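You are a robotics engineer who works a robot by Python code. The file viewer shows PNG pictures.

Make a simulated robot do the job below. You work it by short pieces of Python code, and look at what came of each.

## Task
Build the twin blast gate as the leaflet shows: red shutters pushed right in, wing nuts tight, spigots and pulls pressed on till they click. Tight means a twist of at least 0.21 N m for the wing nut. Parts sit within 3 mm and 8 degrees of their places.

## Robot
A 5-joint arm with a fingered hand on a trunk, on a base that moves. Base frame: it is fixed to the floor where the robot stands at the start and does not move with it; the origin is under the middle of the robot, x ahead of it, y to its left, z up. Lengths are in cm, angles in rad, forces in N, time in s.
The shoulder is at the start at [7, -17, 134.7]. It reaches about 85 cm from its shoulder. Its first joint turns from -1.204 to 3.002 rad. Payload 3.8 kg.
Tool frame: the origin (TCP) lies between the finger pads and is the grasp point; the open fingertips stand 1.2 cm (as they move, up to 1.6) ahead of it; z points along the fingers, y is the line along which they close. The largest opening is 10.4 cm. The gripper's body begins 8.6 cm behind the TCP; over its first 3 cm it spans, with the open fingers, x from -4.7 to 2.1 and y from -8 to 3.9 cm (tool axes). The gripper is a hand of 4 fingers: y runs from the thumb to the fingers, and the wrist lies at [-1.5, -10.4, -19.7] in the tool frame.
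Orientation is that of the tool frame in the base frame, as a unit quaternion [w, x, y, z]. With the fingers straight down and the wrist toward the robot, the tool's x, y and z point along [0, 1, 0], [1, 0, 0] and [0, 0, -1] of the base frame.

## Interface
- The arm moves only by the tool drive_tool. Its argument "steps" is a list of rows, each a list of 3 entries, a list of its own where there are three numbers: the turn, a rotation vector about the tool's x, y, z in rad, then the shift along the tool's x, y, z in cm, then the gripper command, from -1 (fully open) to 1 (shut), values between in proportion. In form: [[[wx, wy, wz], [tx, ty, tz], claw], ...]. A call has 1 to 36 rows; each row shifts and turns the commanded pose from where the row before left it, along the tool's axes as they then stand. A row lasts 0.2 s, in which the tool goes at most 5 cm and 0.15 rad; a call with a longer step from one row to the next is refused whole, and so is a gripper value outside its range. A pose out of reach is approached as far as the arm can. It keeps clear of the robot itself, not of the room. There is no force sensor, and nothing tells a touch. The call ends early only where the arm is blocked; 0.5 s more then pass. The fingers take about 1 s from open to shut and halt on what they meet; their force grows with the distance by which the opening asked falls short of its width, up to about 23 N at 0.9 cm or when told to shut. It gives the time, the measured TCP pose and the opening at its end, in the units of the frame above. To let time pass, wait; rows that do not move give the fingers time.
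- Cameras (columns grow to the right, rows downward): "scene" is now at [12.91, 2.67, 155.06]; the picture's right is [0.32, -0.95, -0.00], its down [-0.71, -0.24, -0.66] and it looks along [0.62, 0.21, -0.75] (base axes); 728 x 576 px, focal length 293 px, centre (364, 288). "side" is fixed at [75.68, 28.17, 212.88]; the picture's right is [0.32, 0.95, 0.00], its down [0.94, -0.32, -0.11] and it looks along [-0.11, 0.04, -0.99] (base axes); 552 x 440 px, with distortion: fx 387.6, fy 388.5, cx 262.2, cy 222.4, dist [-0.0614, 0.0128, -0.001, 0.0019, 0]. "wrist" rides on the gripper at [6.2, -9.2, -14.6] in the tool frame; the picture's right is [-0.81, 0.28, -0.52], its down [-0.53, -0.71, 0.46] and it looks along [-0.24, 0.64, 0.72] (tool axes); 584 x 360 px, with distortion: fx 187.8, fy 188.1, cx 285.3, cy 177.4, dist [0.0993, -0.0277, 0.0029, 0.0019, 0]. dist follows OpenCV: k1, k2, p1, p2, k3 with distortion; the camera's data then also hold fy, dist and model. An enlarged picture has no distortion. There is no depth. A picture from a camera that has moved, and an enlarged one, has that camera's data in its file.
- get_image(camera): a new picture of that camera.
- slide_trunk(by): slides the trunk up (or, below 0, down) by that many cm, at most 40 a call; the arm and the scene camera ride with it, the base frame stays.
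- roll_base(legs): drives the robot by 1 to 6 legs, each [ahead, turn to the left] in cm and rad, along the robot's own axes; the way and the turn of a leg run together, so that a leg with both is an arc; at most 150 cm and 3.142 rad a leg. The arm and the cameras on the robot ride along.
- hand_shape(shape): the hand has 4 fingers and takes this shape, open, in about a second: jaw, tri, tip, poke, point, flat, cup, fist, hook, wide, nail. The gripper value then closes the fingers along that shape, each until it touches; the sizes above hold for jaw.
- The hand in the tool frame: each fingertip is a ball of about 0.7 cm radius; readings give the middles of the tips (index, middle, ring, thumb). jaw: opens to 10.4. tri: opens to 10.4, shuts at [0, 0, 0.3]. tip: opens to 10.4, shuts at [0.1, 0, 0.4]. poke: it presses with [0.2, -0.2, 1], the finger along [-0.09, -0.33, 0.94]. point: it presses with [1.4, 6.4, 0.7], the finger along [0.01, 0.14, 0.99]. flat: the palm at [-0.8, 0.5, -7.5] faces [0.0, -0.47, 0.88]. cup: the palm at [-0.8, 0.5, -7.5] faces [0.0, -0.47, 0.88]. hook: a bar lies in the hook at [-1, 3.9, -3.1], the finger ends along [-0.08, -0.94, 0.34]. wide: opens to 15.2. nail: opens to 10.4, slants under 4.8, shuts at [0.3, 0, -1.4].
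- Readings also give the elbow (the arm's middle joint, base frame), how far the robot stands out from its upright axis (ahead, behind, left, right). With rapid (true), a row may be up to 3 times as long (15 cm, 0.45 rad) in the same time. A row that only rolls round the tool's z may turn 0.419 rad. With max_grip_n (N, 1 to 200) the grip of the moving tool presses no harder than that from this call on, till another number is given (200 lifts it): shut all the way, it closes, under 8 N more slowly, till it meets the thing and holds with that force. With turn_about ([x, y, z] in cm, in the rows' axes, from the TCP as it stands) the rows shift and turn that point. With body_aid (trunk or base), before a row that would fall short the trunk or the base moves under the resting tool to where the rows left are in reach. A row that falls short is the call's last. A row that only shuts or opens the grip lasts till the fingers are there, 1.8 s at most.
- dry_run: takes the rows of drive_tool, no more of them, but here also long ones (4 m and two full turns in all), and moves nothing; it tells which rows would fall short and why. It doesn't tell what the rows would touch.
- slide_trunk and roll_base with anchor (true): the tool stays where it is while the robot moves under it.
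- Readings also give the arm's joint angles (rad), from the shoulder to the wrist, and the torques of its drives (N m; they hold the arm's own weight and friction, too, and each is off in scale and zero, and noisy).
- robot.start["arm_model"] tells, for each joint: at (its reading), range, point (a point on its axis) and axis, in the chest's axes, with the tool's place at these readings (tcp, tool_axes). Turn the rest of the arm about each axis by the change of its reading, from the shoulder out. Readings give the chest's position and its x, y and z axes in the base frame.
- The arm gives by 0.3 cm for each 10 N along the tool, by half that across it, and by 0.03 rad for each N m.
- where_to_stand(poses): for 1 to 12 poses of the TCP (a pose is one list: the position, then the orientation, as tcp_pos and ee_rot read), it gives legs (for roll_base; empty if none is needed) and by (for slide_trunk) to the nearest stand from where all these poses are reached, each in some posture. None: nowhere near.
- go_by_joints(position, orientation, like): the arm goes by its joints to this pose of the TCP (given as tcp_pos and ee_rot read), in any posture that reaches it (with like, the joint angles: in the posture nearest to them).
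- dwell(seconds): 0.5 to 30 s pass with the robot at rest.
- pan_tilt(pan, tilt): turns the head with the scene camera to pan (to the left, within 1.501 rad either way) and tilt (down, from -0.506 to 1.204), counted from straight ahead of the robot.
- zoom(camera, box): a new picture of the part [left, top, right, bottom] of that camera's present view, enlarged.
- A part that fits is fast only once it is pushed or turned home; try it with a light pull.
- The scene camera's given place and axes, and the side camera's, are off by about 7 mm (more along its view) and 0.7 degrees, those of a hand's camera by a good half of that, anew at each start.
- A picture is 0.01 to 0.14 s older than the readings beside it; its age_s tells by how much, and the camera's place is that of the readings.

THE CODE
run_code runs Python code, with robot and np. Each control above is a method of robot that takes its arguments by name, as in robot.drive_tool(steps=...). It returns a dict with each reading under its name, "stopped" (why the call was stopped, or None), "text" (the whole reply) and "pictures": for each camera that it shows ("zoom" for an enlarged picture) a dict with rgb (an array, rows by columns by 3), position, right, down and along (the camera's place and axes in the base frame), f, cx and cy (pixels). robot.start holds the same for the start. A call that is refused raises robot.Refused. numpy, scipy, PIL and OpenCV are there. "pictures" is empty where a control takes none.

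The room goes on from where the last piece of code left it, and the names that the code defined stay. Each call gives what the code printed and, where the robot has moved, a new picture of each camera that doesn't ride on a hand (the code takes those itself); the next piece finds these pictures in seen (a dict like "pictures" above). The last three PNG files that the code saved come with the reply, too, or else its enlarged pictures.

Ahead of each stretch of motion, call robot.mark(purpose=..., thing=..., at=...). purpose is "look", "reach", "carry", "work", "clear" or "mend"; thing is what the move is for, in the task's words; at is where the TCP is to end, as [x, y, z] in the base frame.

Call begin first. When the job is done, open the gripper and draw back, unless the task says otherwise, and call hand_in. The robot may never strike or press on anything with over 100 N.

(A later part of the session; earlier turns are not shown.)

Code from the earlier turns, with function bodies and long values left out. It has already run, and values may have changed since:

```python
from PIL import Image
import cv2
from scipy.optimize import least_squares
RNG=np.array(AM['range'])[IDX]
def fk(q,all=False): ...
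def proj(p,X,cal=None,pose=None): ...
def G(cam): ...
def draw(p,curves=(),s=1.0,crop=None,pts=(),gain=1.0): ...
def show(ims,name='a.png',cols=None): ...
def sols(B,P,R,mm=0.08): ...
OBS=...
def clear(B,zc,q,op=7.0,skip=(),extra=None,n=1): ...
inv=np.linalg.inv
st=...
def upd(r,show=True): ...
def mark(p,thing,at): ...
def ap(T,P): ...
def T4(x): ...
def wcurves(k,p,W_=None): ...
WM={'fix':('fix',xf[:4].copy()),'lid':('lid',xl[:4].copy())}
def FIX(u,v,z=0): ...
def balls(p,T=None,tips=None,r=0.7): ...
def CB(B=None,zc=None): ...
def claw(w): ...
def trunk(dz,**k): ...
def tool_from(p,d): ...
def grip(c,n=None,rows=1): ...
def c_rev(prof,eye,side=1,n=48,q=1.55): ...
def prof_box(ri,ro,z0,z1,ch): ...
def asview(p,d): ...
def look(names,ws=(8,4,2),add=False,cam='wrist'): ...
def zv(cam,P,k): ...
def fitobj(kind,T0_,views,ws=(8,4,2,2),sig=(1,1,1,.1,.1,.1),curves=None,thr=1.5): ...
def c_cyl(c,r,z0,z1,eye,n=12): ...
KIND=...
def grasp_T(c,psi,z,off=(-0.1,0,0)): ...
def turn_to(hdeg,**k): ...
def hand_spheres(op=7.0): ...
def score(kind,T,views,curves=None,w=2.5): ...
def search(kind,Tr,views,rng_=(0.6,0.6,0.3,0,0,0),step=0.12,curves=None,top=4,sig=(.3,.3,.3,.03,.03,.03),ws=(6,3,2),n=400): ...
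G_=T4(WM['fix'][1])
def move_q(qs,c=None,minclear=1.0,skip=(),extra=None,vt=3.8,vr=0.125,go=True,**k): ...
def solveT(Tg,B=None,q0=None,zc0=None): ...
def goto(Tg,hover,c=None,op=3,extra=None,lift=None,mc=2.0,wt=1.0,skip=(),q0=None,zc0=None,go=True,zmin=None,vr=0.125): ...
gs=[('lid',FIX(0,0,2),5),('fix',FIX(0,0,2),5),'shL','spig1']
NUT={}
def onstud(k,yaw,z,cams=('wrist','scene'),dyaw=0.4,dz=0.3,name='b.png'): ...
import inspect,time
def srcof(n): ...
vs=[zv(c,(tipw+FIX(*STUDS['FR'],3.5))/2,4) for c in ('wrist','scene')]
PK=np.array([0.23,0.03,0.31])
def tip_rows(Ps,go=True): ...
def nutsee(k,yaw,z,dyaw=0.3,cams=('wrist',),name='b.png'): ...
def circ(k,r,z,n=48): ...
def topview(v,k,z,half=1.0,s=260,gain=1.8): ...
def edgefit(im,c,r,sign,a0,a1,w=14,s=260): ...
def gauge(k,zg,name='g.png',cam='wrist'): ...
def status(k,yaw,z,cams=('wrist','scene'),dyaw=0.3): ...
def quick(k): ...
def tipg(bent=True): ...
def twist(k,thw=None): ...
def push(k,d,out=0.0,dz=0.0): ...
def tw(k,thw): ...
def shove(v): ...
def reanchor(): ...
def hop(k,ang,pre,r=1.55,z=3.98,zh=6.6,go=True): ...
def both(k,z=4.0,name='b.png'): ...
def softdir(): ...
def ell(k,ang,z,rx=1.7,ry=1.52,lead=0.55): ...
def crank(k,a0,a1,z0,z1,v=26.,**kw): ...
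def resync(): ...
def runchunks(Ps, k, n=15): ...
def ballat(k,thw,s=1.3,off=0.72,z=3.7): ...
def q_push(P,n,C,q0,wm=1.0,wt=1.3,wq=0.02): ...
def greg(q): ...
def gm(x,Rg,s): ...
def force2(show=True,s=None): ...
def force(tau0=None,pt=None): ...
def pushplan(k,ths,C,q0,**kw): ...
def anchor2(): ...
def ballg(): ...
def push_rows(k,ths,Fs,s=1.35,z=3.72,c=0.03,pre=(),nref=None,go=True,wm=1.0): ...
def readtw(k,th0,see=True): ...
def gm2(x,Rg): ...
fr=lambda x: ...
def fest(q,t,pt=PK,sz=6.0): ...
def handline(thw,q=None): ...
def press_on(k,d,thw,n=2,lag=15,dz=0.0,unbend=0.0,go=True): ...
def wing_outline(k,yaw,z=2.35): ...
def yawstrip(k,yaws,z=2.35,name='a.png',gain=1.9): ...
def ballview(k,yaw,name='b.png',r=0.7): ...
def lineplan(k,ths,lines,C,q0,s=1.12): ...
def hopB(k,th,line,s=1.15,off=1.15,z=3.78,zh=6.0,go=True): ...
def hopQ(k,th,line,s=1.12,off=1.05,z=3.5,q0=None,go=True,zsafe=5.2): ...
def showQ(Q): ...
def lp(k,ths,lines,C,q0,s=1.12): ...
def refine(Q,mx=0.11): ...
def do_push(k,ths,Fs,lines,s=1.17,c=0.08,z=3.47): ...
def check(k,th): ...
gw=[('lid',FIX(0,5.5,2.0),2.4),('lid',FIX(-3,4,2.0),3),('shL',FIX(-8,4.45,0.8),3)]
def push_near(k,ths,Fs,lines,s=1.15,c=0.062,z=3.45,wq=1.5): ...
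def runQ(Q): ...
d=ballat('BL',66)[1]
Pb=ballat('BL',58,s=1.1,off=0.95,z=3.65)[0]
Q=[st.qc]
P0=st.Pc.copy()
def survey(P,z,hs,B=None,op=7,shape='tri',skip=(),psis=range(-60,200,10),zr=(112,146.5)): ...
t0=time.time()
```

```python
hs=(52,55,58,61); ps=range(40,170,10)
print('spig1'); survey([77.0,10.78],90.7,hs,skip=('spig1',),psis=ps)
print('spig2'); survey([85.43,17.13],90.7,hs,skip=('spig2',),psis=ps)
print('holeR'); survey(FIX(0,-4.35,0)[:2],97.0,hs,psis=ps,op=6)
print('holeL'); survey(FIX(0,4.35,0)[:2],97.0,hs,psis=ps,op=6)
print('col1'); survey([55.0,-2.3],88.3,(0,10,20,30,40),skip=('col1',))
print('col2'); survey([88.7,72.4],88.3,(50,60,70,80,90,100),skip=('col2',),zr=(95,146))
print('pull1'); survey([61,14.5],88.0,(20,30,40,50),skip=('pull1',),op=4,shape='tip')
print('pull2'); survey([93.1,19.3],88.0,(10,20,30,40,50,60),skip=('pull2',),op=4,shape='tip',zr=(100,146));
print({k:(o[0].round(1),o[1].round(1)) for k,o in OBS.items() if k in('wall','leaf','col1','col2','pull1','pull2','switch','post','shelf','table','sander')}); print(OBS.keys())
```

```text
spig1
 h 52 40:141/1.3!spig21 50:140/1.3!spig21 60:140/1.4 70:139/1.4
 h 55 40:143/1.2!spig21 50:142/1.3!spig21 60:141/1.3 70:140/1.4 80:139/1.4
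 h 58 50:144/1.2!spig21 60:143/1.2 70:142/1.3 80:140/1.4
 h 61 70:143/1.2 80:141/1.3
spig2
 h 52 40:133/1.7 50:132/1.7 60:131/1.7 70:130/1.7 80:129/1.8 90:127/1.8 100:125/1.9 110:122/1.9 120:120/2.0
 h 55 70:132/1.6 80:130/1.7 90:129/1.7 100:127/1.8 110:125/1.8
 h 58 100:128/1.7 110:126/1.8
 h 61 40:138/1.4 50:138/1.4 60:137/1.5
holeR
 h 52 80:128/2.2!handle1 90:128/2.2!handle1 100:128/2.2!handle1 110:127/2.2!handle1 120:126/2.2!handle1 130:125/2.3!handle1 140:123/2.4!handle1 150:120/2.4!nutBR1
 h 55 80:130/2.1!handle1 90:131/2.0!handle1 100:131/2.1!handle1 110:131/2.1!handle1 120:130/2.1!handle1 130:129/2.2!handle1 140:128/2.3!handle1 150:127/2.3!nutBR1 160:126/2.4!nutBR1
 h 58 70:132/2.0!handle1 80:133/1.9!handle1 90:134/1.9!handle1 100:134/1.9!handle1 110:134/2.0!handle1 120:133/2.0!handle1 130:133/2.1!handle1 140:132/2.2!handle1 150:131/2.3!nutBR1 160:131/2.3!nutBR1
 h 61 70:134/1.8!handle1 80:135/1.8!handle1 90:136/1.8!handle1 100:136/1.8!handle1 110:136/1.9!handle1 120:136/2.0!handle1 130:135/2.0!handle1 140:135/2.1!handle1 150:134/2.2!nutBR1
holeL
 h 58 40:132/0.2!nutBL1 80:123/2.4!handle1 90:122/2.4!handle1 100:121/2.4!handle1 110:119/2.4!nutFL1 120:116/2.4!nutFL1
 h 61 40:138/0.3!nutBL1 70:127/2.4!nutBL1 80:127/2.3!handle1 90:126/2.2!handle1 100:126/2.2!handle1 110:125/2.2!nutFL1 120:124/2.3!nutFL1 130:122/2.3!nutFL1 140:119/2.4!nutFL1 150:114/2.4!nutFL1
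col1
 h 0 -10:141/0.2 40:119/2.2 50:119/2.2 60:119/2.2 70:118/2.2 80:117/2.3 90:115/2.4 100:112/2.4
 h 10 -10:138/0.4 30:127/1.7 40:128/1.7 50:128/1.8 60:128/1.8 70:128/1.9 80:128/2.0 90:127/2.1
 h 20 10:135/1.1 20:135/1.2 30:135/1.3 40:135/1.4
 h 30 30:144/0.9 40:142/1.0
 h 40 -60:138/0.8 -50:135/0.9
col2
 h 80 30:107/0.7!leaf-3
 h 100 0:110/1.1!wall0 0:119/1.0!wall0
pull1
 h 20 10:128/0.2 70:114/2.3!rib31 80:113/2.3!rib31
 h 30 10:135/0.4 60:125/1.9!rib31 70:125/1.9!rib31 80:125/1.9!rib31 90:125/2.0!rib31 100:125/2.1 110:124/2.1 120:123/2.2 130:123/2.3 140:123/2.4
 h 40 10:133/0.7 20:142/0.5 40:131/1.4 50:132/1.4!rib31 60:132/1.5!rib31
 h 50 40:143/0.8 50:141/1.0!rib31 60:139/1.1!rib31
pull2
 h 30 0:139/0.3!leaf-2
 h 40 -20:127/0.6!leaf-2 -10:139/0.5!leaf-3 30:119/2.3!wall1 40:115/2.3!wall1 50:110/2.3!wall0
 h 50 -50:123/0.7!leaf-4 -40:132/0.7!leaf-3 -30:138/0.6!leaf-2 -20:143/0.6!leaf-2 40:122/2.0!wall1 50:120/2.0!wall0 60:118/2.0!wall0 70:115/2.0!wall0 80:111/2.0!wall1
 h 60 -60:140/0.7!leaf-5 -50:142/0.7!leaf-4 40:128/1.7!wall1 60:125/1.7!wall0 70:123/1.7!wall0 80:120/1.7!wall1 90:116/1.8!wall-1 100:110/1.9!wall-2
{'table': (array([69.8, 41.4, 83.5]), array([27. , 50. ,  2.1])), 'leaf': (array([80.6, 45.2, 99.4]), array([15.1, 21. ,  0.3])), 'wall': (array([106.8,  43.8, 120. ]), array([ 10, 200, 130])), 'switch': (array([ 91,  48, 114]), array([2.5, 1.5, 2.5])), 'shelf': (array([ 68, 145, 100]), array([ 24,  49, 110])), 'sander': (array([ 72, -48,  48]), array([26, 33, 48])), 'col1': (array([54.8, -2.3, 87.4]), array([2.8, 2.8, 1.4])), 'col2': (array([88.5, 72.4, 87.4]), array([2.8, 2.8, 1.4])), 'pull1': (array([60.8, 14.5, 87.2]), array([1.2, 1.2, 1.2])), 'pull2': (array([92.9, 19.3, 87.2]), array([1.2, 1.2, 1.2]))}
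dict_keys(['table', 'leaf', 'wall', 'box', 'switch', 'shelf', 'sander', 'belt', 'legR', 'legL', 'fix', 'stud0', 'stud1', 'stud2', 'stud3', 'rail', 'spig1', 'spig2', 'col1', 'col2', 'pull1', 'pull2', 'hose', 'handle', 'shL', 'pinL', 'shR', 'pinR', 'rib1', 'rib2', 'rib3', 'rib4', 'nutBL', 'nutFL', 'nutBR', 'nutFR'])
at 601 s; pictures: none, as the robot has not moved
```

```python
mark('reach','far white spigot',[85.43,17.13,90.7])
turn_to(61.0,op=0)
upd(robot.hand_shape(shape='tri')); st.c=-1; st.wmax=10.4; print(st.tips)
survey([85.43,17.13],90.7,(round(np.degrees(st.h),1),),skip=('spig2',),psis=range(30,130,5))
survey([77.0,10.78],90.7,(round(np.degrees(st.h),1),),skip=('spig1',),psis=range(30,130,5))
look(gs,cam='scene')
P=np.array([80.6,45.2,99.4]); print(OBS['leaf'][2])
for i,(dy,dz) in enumerate([(-15,0),(-3,-8)]):
    v=zv('scene',P+[dz*0.55,dy,dz*0.85],6); Image.fromarray(cv2.resize(np.clip(v['rgb']*1.3,0,255).astype(np.uint8),None,fx=1.5,fy=1.5,interpolation=cv2.INTER_CUBIC)).save(f'l{i}.png')
```

```text
base clear 5.0 legR [17.41  19.65   1.065]
t601.9 tcp[ 69.52  40.31 102.75] psi55.05 tilt[22.99 10.11] w0.0 B[17.43 19.57] h60.88 zc138.94 q[-0.702  1.511  1.937 -0.112  1.841] tau[ 3.55 13.78  1.46  0.08  0.09]
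t602.8 tcp[ 69.48  40.27 102.76] psi55.10 tilt[23.04  9.87] w9.65 B[17.44 19.59] h60.93 zc138.94 q[-0.702  1.511  1.937 -0.112  1.841] tau[ 4.56 13.81  1.22  0.22  0.07]
[[ 0.78  5.71  0.29]
 [-0.84  5.36  0.38]
 [-2.52 -0.69 -5.51]
 [ 0.2  -5.62  0.3 ]]
 h 60.9 30:138/1.5 35:138/1.4 40:138/1.4 45:138/1.4 50:138/1.4 55:137/1.4 60:137/1.5 65:136/1.5 105:129/1.7
 h 60.9 65:144/1.2 70:143/1.2 75:142/1.3 80:141/1.3 85:141/1.3
cam scene [-0.008 -0.039 -0.027 -0.    -0.    -0.   ] 595 / 668 med 0.1
[[ 0.505 -0.064 -0.861]
 [ 0.037  0.998 -0.055]
 [ 0.863  0.     0.506]]
at 605 s; pictures: scene, side, l0.png, l1.png
```

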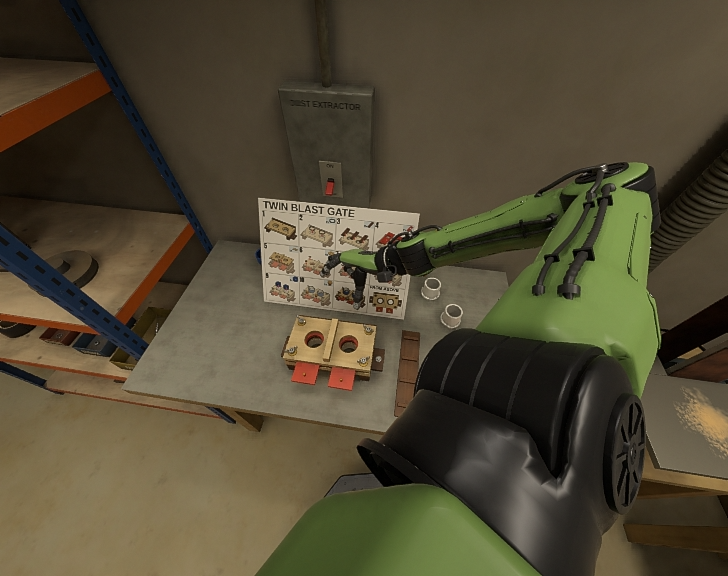

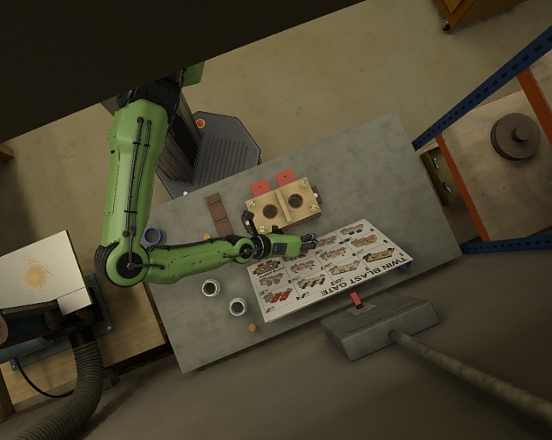

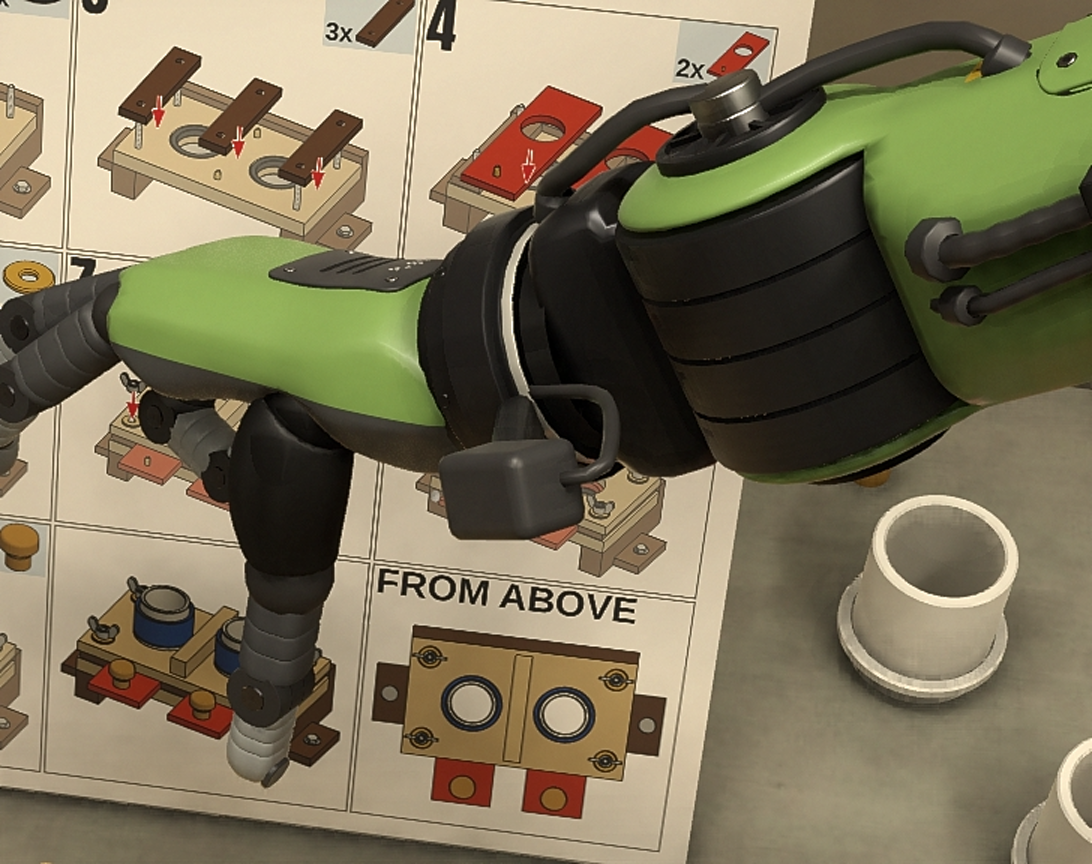

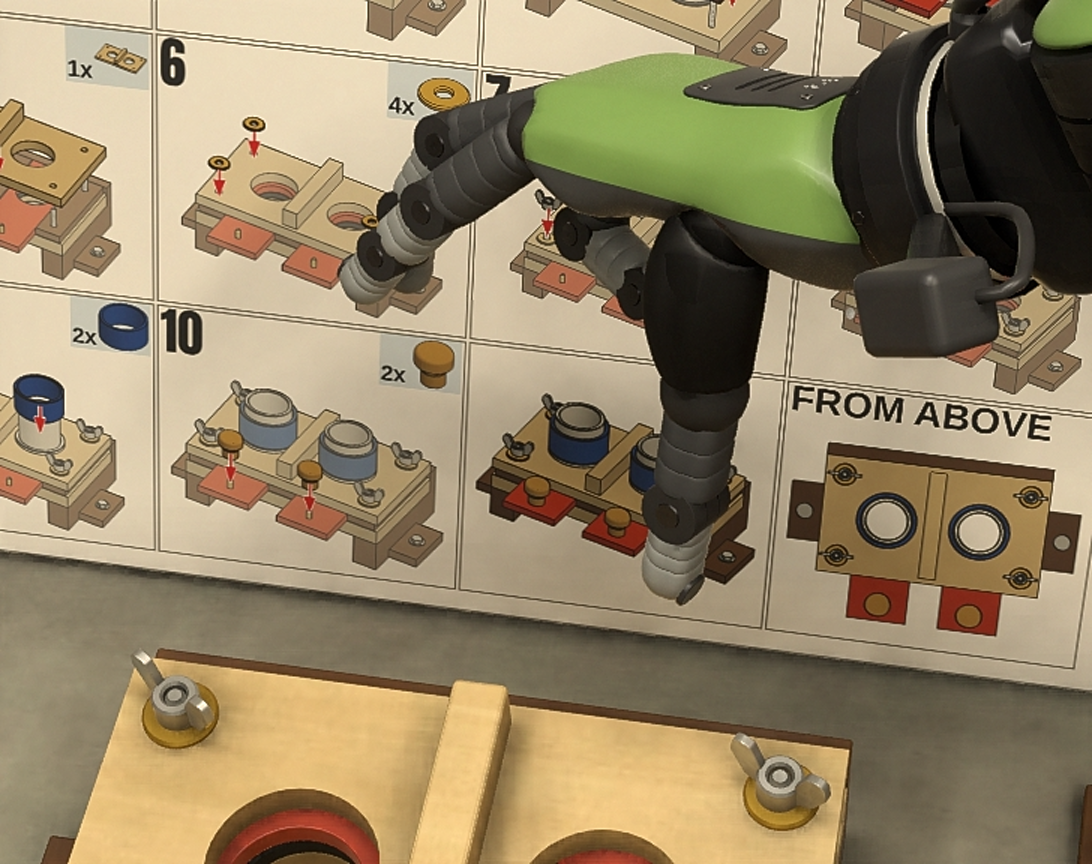

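```python
Tg=grasp_T(WM['spig2'][1][:2],np.radians(55),90.65,off=(0,0,0))
goto(Tg,3.2,c=claw(6.6),op=7,mc=2.5,skip=(),go=False,lift=4.5)
```

```text
goal q [-0.92   1.443  1.298  0.211  1.526] zc 137.22 travel 141.7 margin 0.23
[ 70.  39. 104.] psi 57 tilt 23 (7.4, 'nutBR') | [ 72.  37. 102.] psi 59 tilt 20 (5.7, 'leaf') | [ 75.  34. 100.] psi 58 tilt 16 (2.2, 'leaf') | [82. 28. 99.] psi 52 tilt 9 (-1.0, 'leaf') | [81. 27. 98.] psi 60 tilt 6 (-1.0, 'leaf') | [86. 21. 96.] psi 48 tilt 3 (1.0, 'leaf') | [86. 19. 96.] psi 50 tilt 1 (3.0, 'leaf') | [85. 17. 95.] psi 55 tilt 0 (2.6, 'spig2') |
at 605 s; pictures: none, as the robot has not moved
```

```python
def via(qa,qb,pts,zc,B=None,n=7,wt=0.0):
    """joint waypoints whose TCP follows a smooth curve through the world points pts"""
    from scipy.interpolate import CubicSpline
    C=CB(B,zc); P=np.array([(C@fk(qa))[:3,3]]+[np.array(p,float) for p in pts]+[(C@fk(qb))[:3,3]]); s=np.r_[0,np.cumsum(np.linalg.norm(np.diff(P,axis=0),axis=1))]; cs=CubicSpline(s/s[-1],P,bc_type='natural'); out=[]
    ua,ub=fk(qa)[2,:3],fk(qb)[2,:3]
    for t in np.arange(1,n+1)/(n+1):
        ql=qa+(qb-qa)*t; p=ap(inv(C),cs(t)); u=ua*(1-t)+ub*t
        out.append(least_squares(lambda q:(lambda T:np.r_[(T[:3,3]-p)*0.5,q-ql,wt*(T[2,:2]-u[:2])])(fk(q)),np.clip(ql,RNG[:,0]+0.05,RNG[:,1]-0.05),bounds=(RNG[:,0]+0.04,RNG[:,1]-0.04)).x)
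    return np.array(out+[qb])
def report(Q,zc,op,extra=None,skip=(),B=None):
    B=st.B if B is None else B
    for q in Q:
        T=CB(B,zc)@fk(q); print(T[:3,3].round(0),'psi',int(np.degrees(np.arctan2(T[1,1],T[0,1]))),'tilt',int(np.degrees(np.arccos(min(-T[2,2],1)))),clear(B,zc,q,op,skip+('legR','legL'),extra,n=2)[0],end=' | ')
    print()
qg,zg=solveT(Tg); zt=zg+4.2
Q=via(st.q,qg,[[70,27,102],[76,16.5,99]],zt,wt=1.5); report(Q,zt,7); print(Q.round(2))
```

```text
[ 69.  36. 104.] psi 73 tilt 25 (7.5, 'nutBR') | [ 69.  32. 103.] psi 82 tilt 27 (7.2, 'nutBR') | [ 70.  27. 102.] psi 86 tilt 29 (6.5, 'leaf') | [ 71.  23. 101.] psi 87 tilt 28 (5.2, 'leaf') | [ 74.  19. 100.] psi 86 tilt 26 (4.4, 'leaf') | [77. 16. 98.] psi 81 tilt 20 (2.9, 'leaf') | [81. 16. 97.] psi 72 tilt 11 (2.2, 'leaf') | [85. 17. 95.] psi 55 tilt 0 (2.3, 'spig2') | 
[[-0.81  1.62  1.73  0.34  1.73]
 [-0.88  1.63  1.58  0.61  1.63]
 [-0.95  1.62  1.46  0.8   1.55]
 [-1.01  1.59  1.33  0.93  1.49]
 [-1.05  1.57  1.22  0.97  1.45]
 [-1.06  1.55  1.16  0.88  1.44]
 [-1.02  1.53  1.19  0.64  1.47]
 [-0.92  1.44  1.3   0.21  1.53]]
at 605 s; pictures: none, as the robot has not moved
```

```python
Tg=grasp_T(WM['spig1'][1][:2],np.radians(76),90.65,off=(0,0,0)); OBS['spig1']=(OBS['spig1'][0],np.r_[2.3,2.3,OBS['spig1'][1][2]],OBS['spig1'][2])
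goto(Tg,3.2,c=claw(6.6),op=7,mc=2.5,skip=(),go=False,lift=4.0)
qg,zg=solveT(Tg); zt=zg+4.0; Q=via(st.q,qg,[[71,25,102.5]],zt,wt=1.5); report(Q,zt,7); print(Q.round(2))
```

```text
goal q [-0.991  1.27   1.254  0.482  1.054] zc 142.01 travel 146.0 margin 0.16
[ 70.  37. 107.] psi 58 tilt 22 (9.2, 'leaf') | [ 71.  34. 104.] psi 62 tilt 19 (7.5, 'leaf') | [ 72.  30. 102.] psi 65 tilt 16 (6.0, 'leaf') | [ 72.  27. 100.] psi 69 tilt 13 (4.7, 'leaf') | [73. 23. 98.] psi 71 tilt 10 (3.5, 'leaf') | [74. 19. 97.] psi 73 tilt 7 (2.5, 'leaf') | [76. 15. 95.] psi 75 tilt 3 (2.9, 'spig1') | [77. 11. 95.] psi 75 tilt 0 (2.4, 'spig1') | 
[ 70.  37. 108.] psi 70 tilt 23 (9.9, 'leaf') | [ 70.  33. 106.] psi 78 tilt 22 (9.1, 'leaf') | [ 70.  29. 104.] psi 83 tilt 21 (8.1, 'leaf') | [ 71.  25. 102.] psi 85 tilt 18 (6.9, 'leaf') | [ 72.  21. 100.] psi 86 tilt 15 (5.5, 'leaf') | [74. 18. 98.] psi 84 tilt 10 (4.8, 'leaf') | [75. 14. 97.] psi 81 tilt 5 (4.1, 'spig1') | [77. 11. 95.] psi 75 tilt 0 (2.4, 'spig1') | 
[[-0.8   1.59  1.77  0.24  1.71]
 [-0.87  1.59  1.65  0.43  1.59]
 [-0.93  1.57  1.56  0.55  1.48]
 [-0.98  1.54  1.49  0.61  1.37]
 [-1.02  1.5   1.43  0.62  1.28]
 [-1.04  1.45  1.38  0.59  1.2 ]
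 [-1.03  1.37  1.32  0.53  1.12]
 [-0.99  1.27  1.25  0.48  1.05]]
at 605 s; pictures: none, as the robot has not moved
```

```python
mark('reach','near white spigot',Tg[:3,3])
trunk(zt-st.zc); move_q(Q,claw(6.6),op=7,vt=2.8)
print(srcof('fitobj')); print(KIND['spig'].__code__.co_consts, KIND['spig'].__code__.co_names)
gsp=[('lid',FIX(0,0,2.0),5),('fix',FIX(0,0,2.0),5),'shL','spig2']
look(gsp,cam='scene'); look(['spig1','spig2'])
print(st.tips)
P=WM['spig1'][1][:3]; vs=[zv(c,P-[0,0,2.5],k_) for c,k_ in (('wrist',2.5),('scene',6))]
show([draw(v,wcurves('spig1',v)+list(balls(v)),gain=1.3,crop=(P-[0,0,2.0],170),s=1.7) for v in vs])
```

```text
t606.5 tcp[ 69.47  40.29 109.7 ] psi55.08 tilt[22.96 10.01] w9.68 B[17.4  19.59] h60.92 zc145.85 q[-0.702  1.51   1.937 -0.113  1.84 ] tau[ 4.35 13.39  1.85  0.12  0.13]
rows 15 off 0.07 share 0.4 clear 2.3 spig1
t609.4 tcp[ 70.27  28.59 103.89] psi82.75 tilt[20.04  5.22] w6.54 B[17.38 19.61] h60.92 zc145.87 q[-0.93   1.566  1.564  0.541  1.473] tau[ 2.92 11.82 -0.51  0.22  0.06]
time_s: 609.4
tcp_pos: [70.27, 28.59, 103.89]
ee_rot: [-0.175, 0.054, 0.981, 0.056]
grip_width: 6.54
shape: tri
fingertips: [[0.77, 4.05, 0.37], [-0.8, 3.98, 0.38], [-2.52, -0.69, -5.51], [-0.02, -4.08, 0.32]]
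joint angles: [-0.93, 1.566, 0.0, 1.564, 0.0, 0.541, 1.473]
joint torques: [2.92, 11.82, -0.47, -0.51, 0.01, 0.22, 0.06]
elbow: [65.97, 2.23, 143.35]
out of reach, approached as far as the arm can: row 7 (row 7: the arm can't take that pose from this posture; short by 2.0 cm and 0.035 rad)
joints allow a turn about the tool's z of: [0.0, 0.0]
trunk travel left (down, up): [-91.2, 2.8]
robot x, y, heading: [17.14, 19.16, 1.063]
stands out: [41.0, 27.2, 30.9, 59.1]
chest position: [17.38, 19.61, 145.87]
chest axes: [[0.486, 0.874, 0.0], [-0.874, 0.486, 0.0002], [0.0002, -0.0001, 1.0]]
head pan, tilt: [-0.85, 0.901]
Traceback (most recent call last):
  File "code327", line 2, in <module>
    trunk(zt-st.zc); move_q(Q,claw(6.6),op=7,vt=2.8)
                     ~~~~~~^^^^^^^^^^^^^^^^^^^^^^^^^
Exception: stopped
at 609 s; pictures: scene, side
```

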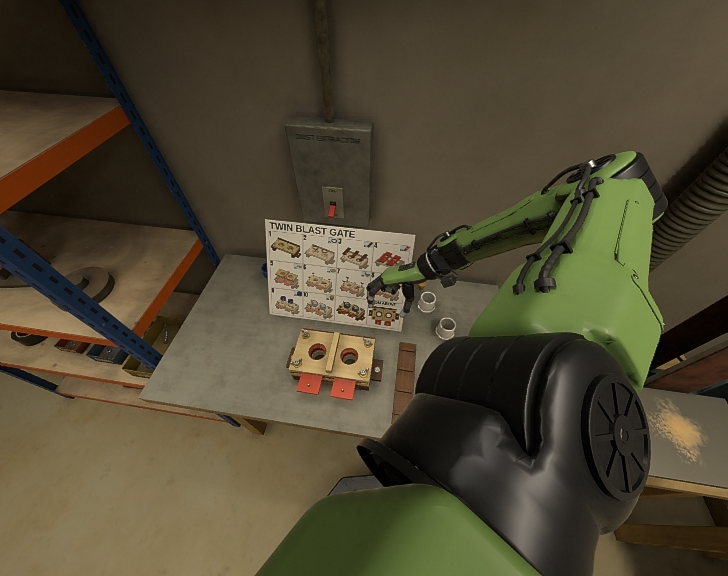

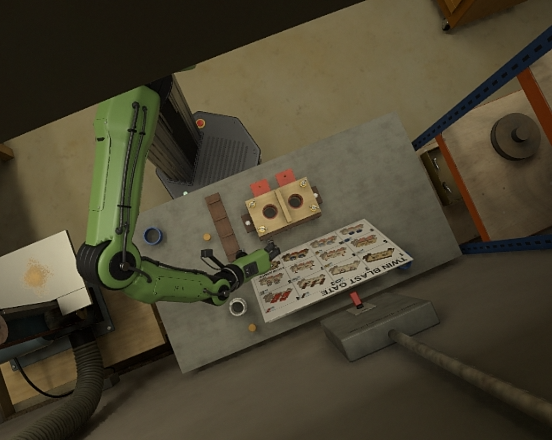

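```python
Q=np.linspace(st.q,qg,7)[1:]; report(Q,st.zc,7)
move_q(Q,claw(6.6),op=7,vt=2.2)
gsp=[('lid',FIX(0,0,2.0),5),('fix',FIX(0,0,2.0),5),'shL','spig2']
look(gsp,cam='scene'); look(['spig1','spig2'])
print(st.tips)
P=WM['spig1'][1][:3]; vs=[zv(c,P-[0,0,2.5],k_) for c,k_ in (('wrist',2.5),('scene',6))]
show([draw(v,wcurves('spig1',v)+list(balls(v)),gain=1.3,crop=(P-[0,0,2.0],170),s=1.7) for v in vs])
```

```text
[ 72.  26. 102.] psi 81 tilt 17 (6.1, 'leaf') | [ 73.  24. 101.] psi 80 tilt 14 (4.4, 'leaf') | [75. 21. 99.] psi 79 tilt 10 (3.3, 'leaf') | [76. 18. 97.] psi 78 tilt 7 (2.6, 'leaf') | [76. 14. 96.] psi 77 tilt 3 (3.4, 'spig1') | [77. 11. 95.] psi 75 tilt 0 (2.3, 'spig1') | 
rows 12 off 0.37 share 0.4 clear 2.3 spig1
t612.4 tcp[77.01 10.72 94.5 ] psi75.99 tilt[-0.33  0.16] w6.54 B[17.38 19.58] h60.92 zc145.85 q[-0.988  1.267  1.253  0.48   1.049] tau[-0.53 12.57 -0.59  0.12  0.11]
cam scene [-0.029 -0.021 -0.022  0.     0.    -0.   ] 569 / 664 med 0.11
cam wrist [-0.095 -0.07   0.02   0.    -0.     0.   ] 137 / 150 med 0.29
seen tcp [77.019 10.813 94.558] psi 75.94 tilt [-0.19  0.16]
[[ 0.77  4.05  0.37]
 [-0.8   3.98  0.38]
 [-2.52 -0.69 -5.51]
 [-0.02 -4.08  0.32]]
at 612 s; pictures: scene, side, a.png
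```

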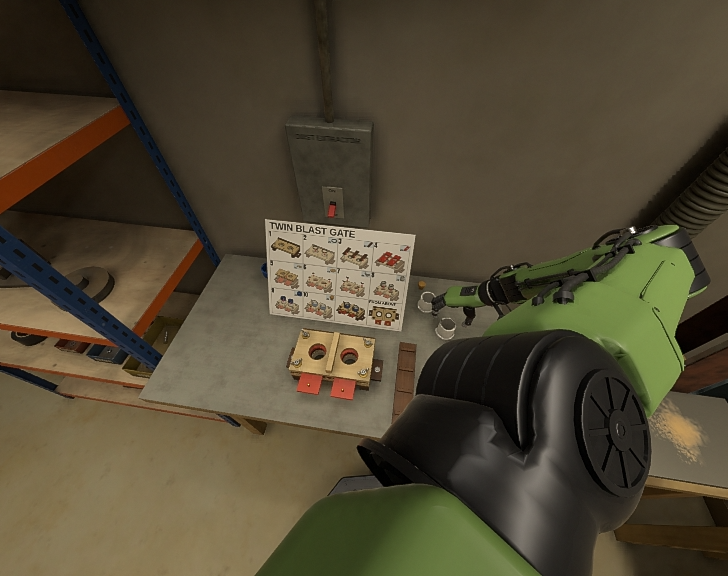

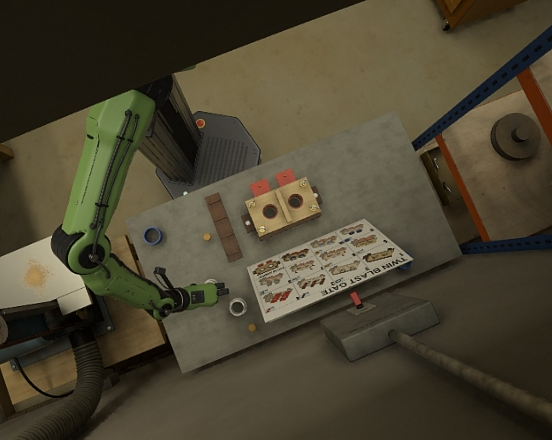

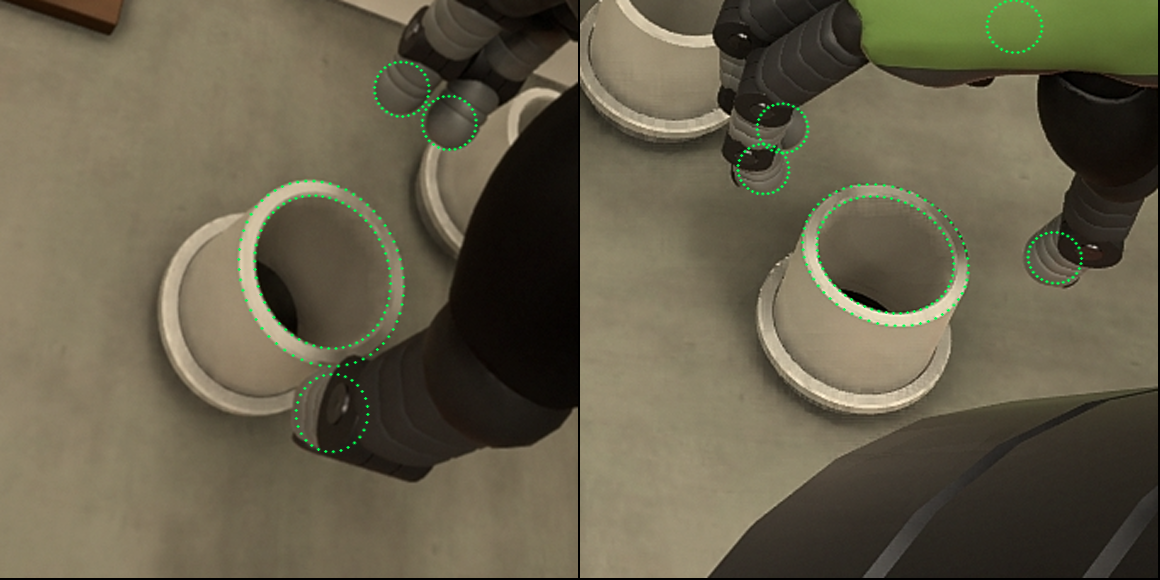

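```python
def unwrap(v,c,R,zs,angs):
    """the picture on a vertical cylinder of radius R about c"""
    A,Zz=np.meshgrid(np.radians(angs),zs); P=np.c_[c[0]+R*np.cos(A).ravel(),c[1]+R*np.sin(A).ravel(),Zz.ravel()]; uv=proj(v,P).astype(np.float32)-0.5
    return cv2.remap(v['rgb'],uv[:,0].reshape(A.shape),uv[:,1].reshape(A.shape),cv2.INTER_CUBIC)
P=WM['spig1'][1][:3]; vw=zv('wrist',P-[0,0,4],5); vs_=zv('scene',P-[0,0,3],6)
ims=[]
for v,half,s in ((vw,175,1.7),(vs_,130,2.3)):
    C_=[circ([P[0],P[1],z],r,50) for r,z in ((2.355,87.3),(2.78,87.3),(2.78,87.0),(2.355,85.96))]
    ims.append(draw(v,C_,gain=1.4,crop=(P-[0,0,4],half),s=s))
show(ims); print(srcof('c_rev'),srcof('prof_box'),srcof('c_cyl'),srcof('c_tube2'),srcof('held'),srcof('wcurves'),srcof('search'))
```

```text
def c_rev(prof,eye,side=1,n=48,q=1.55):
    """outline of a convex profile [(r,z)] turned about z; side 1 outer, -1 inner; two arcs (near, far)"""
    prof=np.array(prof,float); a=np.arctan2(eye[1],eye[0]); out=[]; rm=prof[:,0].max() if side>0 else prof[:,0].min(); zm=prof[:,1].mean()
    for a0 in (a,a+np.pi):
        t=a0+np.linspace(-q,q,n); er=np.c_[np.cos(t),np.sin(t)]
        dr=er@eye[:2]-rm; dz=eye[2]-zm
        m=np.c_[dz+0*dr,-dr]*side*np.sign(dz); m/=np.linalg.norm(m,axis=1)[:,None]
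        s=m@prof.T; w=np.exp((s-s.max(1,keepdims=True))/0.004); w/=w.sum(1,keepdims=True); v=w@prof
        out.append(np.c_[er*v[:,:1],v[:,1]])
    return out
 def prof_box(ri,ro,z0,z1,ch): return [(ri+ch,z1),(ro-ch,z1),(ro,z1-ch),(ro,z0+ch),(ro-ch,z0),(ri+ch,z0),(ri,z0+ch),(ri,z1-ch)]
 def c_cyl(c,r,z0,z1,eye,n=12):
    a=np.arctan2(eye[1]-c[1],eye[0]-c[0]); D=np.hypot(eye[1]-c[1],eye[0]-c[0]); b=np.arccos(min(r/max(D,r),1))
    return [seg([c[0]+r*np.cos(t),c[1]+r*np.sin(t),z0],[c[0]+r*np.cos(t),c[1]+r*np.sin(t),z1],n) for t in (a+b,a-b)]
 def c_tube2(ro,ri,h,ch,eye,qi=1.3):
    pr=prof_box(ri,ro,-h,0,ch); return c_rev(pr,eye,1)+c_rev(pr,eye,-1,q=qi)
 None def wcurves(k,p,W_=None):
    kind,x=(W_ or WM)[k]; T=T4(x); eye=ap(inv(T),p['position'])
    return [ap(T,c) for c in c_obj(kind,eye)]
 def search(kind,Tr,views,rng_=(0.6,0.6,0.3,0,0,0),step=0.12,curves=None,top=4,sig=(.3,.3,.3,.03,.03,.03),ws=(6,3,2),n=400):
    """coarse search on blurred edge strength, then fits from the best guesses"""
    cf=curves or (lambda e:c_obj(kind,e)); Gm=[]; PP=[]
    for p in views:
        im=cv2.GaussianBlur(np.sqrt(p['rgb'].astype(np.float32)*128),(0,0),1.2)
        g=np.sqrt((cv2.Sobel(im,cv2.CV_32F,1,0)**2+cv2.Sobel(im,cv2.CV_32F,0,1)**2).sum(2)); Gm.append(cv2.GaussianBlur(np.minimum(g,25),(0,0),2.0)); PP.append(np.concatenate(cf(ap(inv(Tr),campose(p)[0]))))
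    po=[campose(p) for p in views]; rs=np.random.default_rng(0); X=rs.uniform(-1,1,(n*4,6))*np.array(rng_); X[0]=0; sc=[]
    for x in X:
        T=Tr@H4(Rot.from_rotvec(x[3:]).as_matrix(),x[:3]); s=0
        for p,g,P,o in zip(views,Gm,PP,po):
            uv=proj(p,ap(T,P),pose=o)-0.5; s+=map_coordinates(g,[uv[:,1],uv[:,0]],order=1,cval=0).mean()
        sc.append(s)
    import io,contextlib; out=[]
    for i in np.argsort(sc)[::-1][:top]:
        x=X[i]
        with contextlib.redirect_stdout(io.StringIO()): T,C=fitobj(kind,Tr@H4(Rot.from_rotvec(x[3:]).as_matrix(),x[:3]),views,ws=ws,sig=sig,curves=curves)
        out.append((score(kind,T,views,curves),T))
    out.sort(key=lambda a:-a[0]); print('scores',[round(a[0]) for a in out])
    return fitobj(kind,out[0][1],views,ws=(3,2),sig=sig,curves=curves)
at 612 s; pictures: a.png
```

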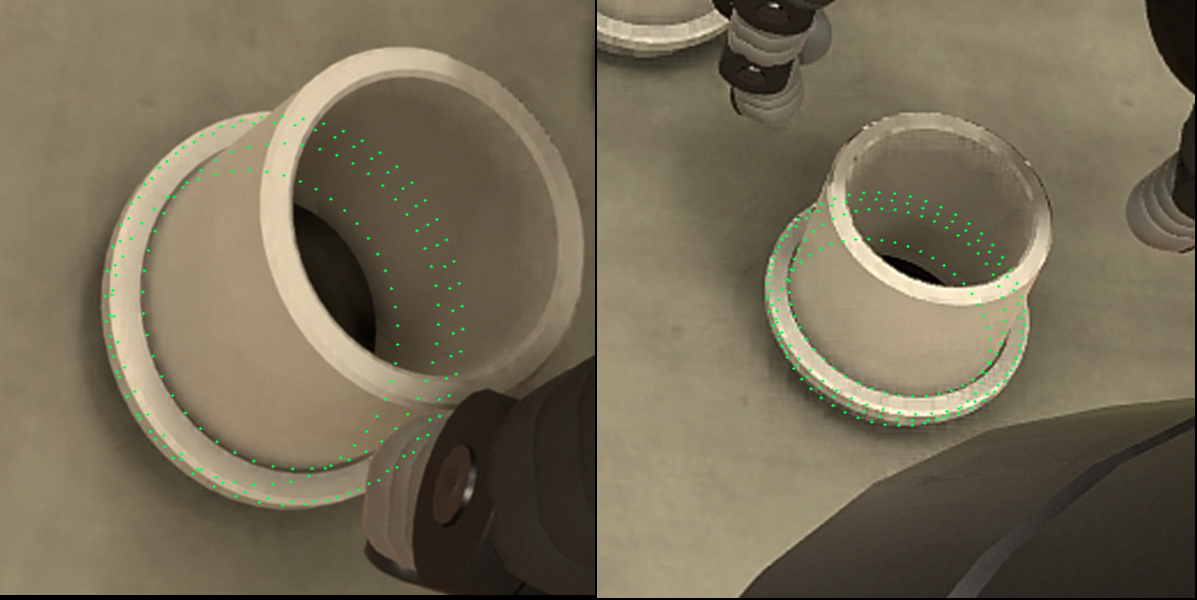

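```python
def mk_spig(Rf=2.81,zt=-4.08,zb=-4.4):
    def c(e):
        a_=np.arctan2(e[1],e[0]); C=list(KIND['spig'](e))
        C+=[c_rev(prof_box(2.36,Rf,zb,zt,0.05),e,1,n=60,q=1.9)[0],circ([0,0,zt],2.355,40,a0=a_-1.35,a1=a_+1.35)]+c_cyl((0,0),2.355,-3.2,-0.3,e,14)
        return C
    return c
T0=T4(WM['spig1'][1]); vs=[zv('wrist',P-[0,0,2.8],4),vs_]; best=[]
for Rf in (2.76,2.8,2.84):
    for zt_ in (-4.0,-4.08,-4.16):
        for th in (0.25,0.32,0.4): best.append((score('spig',T0,vs,mk_spig(Rf,zt_,zt_-th)),Rf,zt_,th))
best.sort(reverse=True); print(best[:5]); KIND['spigF']=mk_spig(best[0][1],best[0][2],best[0][2]-best[0][3])
T,C_=fitobj('spigF',T0,vs,ws=(4,2),sig=(.1,.1,.1,.01,.01,.001)); print(T[:3,3],np.degrees(T[:2,2]))
Th=inv(st.Tv)@T; print('in tool',Th[:3,3])
```

```text
[(np.float64(350.38032717235365), 2.84, -4.08, 0.32), (np.float64(343.98211677546743), 2.84, -4.16, 0.25), (np.float64(341.4470478948208), 2.84, -4.08, 0.25), (np.float64(340.56173029895433), 2.8, -4.08, 0.4), (np.float64(339.59671685963764), 2.8, -4.16, 0.32)]
[-0.01  -0.004  0.018  0.003  0.001  0.   ] wrist:194/248 med0.35 scene:211/248 med0.29
[76.99  10.773 91.359] [ 0.074 -0.144]
in tool [ 0.029 -0.055  3.199]
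at 612 s; pictures: 3205_zoom.png
```

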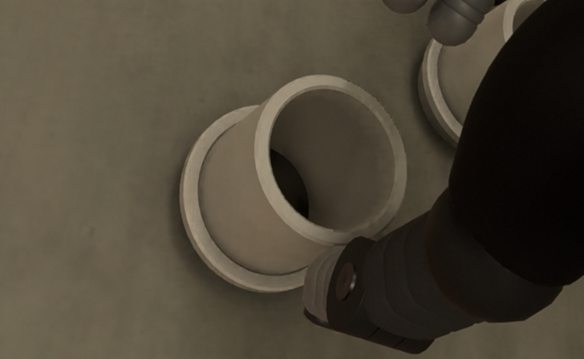

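```python
trunk(-3.95); grip(1,12,rows=3)
mark('carry','near white spigot',FIX(0,4.35,5.75))
trunk(5.5)
look(gsp,cam='scene'); st.wr=asview(G('wrist'),st.d); st.Tv=tool_from(G('wrist'),st.d)
def inhand(kind,Th,mid,kz=(2.5,6),rng_=(0.3,0.3,0.2,0.08,0.08,0),name='a.png',half=(175,130),extra=()):
    Tr=st.Tv@Th; Pm=ap(Tr,[0,0,mid]); vs=[zv(c,Pm,k_) for c,k_ in zip(('wrist','scene'),kz)]
    T,C_=search(kind,Tr,vs,rng_,sig=(.3,.3,.3,.1,.1,.001),top=4,n=500); Tn=inv(st.Tv)@T; F=inv(G_)@T
    print('in tool',Tn[:3,3].round(2),'axis in tool',np.degrees(Tn[:2,2]).round(1),'tilt (gate)',np.degrees(F[:2,2]).round(1),'tips',st.tips[[0,1,3]].round(2).tolist())
    show([draw(v,list(c_)+list(extra),gain=1.5,crop=(Pm,h_),s=290/h_) for v,c_,h_ in zip(vs,C_,half)],name); return Tn,F
Th0=Th.copy(); Th0[2,3]=-0.75
Ths,F=inhand('spigF',Th0,-2.7)
```

```text
t613.5 tcp[77.   10.89 90.54] psi75.99 tilt[-0.33  0.16] w6.54 B[17.36 19.67] h60.92 zc142.03 q[-0.988  1.269  1.253  0.48   1.051] tau[ 0.04 11.21 -1.04  0.28  0.04]
t615.4 tcp[77.02 10.89 90.52] psi75.99 tilt[-0.33  0.16] w3.81 B[17.4  19.68] h60.92 zc142.03 q[-0.988  1.269  1.253  0.48   1.051] tau[ 0.09 10.49 -0.73  0.25  0.04]
tips [[0.88, 2.46, 0.31], [-0.83, 2.6, 0.35], [-2.43, -0.81, -5.96], [-0.04, -2.9, 0.3]]
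t616.6 tcp[77.09 10.8  96.16] psi76.11 tilt[-0.21  0.14] w3.9 B[17.56 19.51] h60.92 zc147.54 q[-0.99   1.269  1.253  0.482  1.051] tau[-0.31 12.34 -0.95  0.34  0.05]
cam scene [-0.041 -0.015 -0.069  0.     0.    -0.   ] 581 / 671 med 0.12
scores [229, 223, 222, 222]
[ 0.001  0.001 -0.002 -0.002  0.003 -0.   ] wrist:69/248 med1.22 scene:203/248 med0.26
in tool [ 0.09 -0.27 -0.86] axis in tool [-0.8  0.4] tilt (gate) [ 0.6 -0. ] tips [[0.9, 2.61, 0.4], [-0.91, 2.59, 0.41], [0.11, -2.94, 0.32]]
at 617 s; pictures: scene, side, a.png
```

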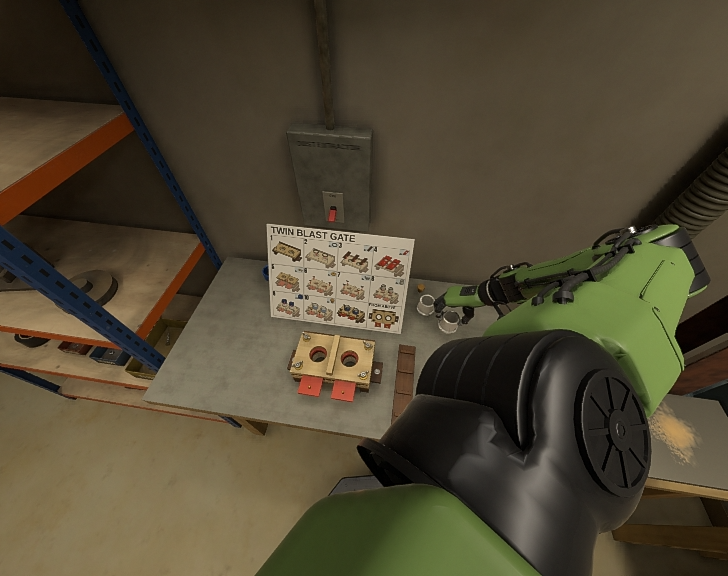

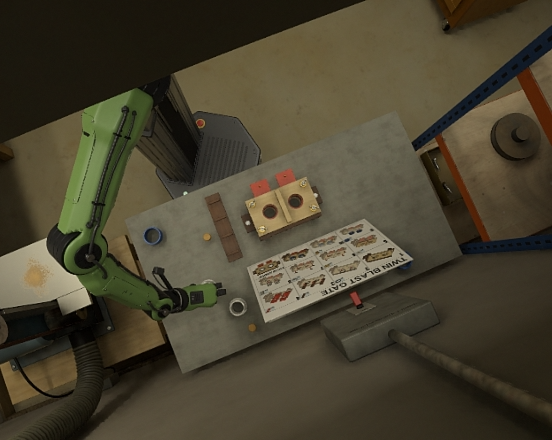

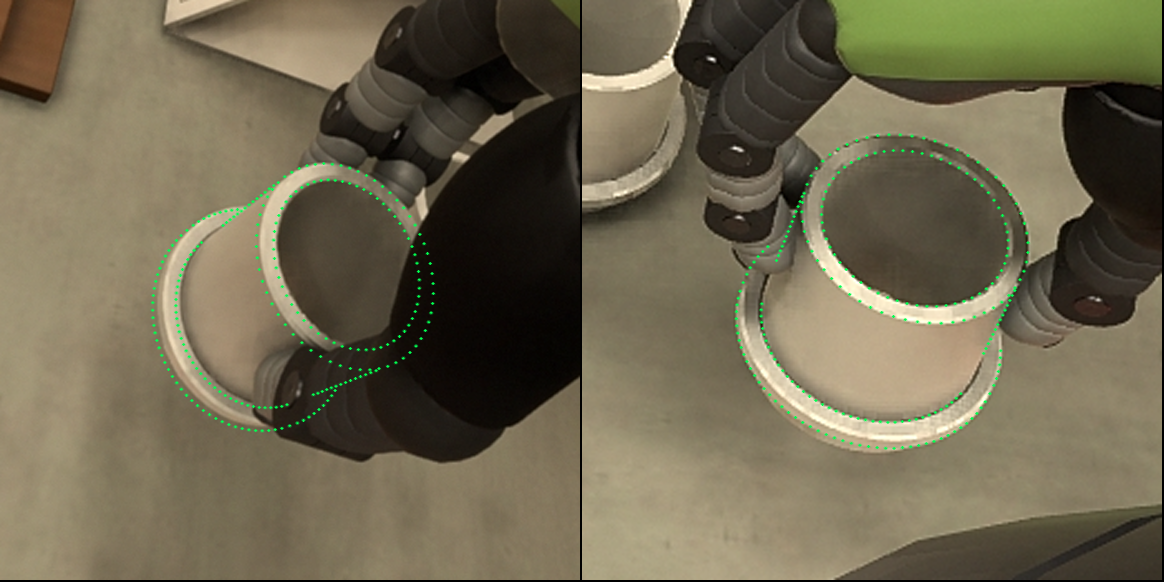

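```python
import time
for n in ['goto','upath','via','report','move_q','trunk','fine','step','look','inhand','align_part','move_part','force','grip','solveT','survey','grasp_T','turn_to','part_spheres','clear']:
    try:
        srcof(n)
    except Exception as e:
        print(n,'ERR',e)
```

```text
at 617 s; pictures: none, as the robot has not moved
```

```python
for n in ['goto','upath','via','report','move_q','trunk','fine','step','look','inhand','align_part','move_part']:
    try:
        print(srcof(n))
    except Exception as e:
        print(n,'ERR',e)
```

```text
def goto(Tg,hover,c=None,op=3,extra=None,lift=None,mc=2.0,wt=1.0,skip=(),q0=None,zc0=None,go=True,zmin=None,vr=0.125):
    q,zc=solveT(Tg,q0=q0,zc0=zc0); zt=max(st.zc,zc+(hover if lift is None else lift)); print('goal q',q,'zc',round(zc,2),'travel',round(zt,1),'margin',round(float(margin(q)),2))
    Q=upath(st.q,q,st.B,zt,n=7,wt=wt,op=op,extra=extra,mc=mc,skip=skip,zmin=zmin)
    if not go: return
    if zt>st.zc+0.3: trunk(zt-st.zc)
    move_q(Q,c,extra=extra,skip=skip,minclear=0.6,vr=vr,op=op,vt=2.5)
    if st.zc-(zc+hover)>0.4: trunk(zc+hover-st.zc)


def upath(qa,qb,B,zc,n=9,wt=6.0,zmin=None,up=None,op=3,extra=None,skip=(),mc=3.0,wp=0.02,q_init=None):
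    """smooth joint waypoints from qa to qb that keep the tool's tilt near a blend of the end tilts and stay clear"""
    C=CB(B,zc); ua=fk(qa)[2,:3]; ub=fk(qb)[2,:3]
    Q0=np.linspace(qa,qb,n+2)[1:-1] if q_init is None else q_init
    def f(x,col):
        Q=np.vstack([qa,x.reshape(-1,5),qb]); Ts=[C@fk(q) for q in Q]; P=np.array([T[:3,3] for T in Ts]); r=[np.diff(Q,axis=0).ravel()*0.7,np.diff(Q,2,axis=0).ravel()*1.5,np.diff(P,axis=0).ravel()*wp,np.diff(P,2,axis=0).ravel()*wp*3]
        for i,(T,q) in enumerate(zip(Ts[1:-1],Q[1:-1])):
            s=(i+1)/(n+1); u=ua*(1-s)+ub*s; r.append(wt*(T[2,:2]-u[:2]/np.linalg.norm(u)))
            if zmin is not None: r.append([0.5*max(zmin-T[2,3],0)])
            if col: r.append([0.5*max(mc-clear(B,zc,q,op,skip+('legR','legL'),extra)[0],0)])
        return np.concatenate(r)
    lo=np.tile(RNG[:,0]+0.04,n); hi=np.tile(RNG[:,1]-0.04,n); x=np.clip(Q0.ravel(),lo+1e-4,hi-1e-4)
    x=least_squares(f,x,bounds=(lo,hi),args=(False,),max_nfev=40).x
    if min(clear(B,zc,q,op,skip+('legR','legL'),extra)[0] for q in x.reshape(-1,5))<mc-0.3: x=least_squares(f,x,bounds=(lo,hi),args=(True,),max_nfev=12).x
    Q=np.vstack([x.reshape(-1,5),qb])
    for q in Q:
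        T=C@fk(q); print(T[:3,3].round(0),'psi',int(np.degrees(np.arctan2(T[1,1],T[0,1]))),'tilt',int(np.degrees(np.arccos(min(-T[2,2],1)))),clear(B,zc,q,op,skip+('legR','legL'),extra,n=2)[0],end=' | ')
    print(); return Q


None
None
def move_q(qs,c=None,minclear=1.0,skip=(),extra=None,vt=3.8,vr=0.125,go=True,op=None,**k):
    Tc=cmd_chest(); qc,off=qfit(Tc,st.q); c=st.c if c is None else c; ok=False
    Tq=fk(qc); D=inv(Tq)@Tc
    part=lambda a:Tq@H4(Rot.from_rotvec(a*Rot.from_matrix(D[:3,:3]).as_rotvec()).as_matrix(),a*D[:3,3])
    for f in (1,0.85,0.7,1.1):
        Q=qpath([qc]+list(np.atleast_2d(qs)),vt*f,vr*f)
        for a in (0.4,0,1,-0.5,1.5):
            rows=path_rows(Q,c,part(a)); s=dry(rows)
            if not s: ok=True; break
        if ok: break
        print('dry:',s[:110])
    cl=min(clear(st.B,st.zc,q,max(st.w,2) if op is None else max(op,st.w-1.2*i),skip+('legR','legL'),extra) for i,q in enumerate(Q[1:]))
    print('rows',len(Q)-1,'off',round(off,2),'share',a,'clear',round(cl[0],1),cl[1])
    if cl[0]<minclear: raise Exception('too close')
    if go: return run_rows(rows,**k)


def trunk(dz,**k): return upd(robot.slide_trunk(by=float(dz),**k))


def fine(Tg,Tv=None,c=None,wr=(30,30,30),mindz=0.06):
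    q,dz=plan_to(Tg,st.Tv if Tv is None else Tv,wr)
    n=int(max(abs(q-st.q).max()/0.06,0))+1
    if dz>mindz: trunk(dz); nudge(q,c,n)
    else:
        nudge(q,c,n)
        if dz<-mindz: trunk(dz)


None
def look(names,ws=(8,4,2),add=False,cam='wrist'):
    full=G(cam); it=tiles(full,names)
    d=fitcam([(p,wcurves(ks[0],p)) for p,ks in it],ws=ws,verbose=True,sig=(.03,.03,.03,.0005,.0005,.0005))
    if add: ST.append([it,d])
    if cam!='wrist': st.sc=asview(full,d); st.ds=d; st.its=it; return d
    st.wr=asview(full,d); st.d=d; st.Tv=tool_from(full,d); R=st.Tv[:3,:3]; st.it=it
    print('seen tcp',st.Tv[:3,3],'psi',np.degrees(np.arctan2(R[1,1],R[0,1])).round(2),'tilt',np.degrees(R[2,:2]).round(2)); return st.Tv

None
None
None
at 617 s; pictures: none, as the robot has not moved
```

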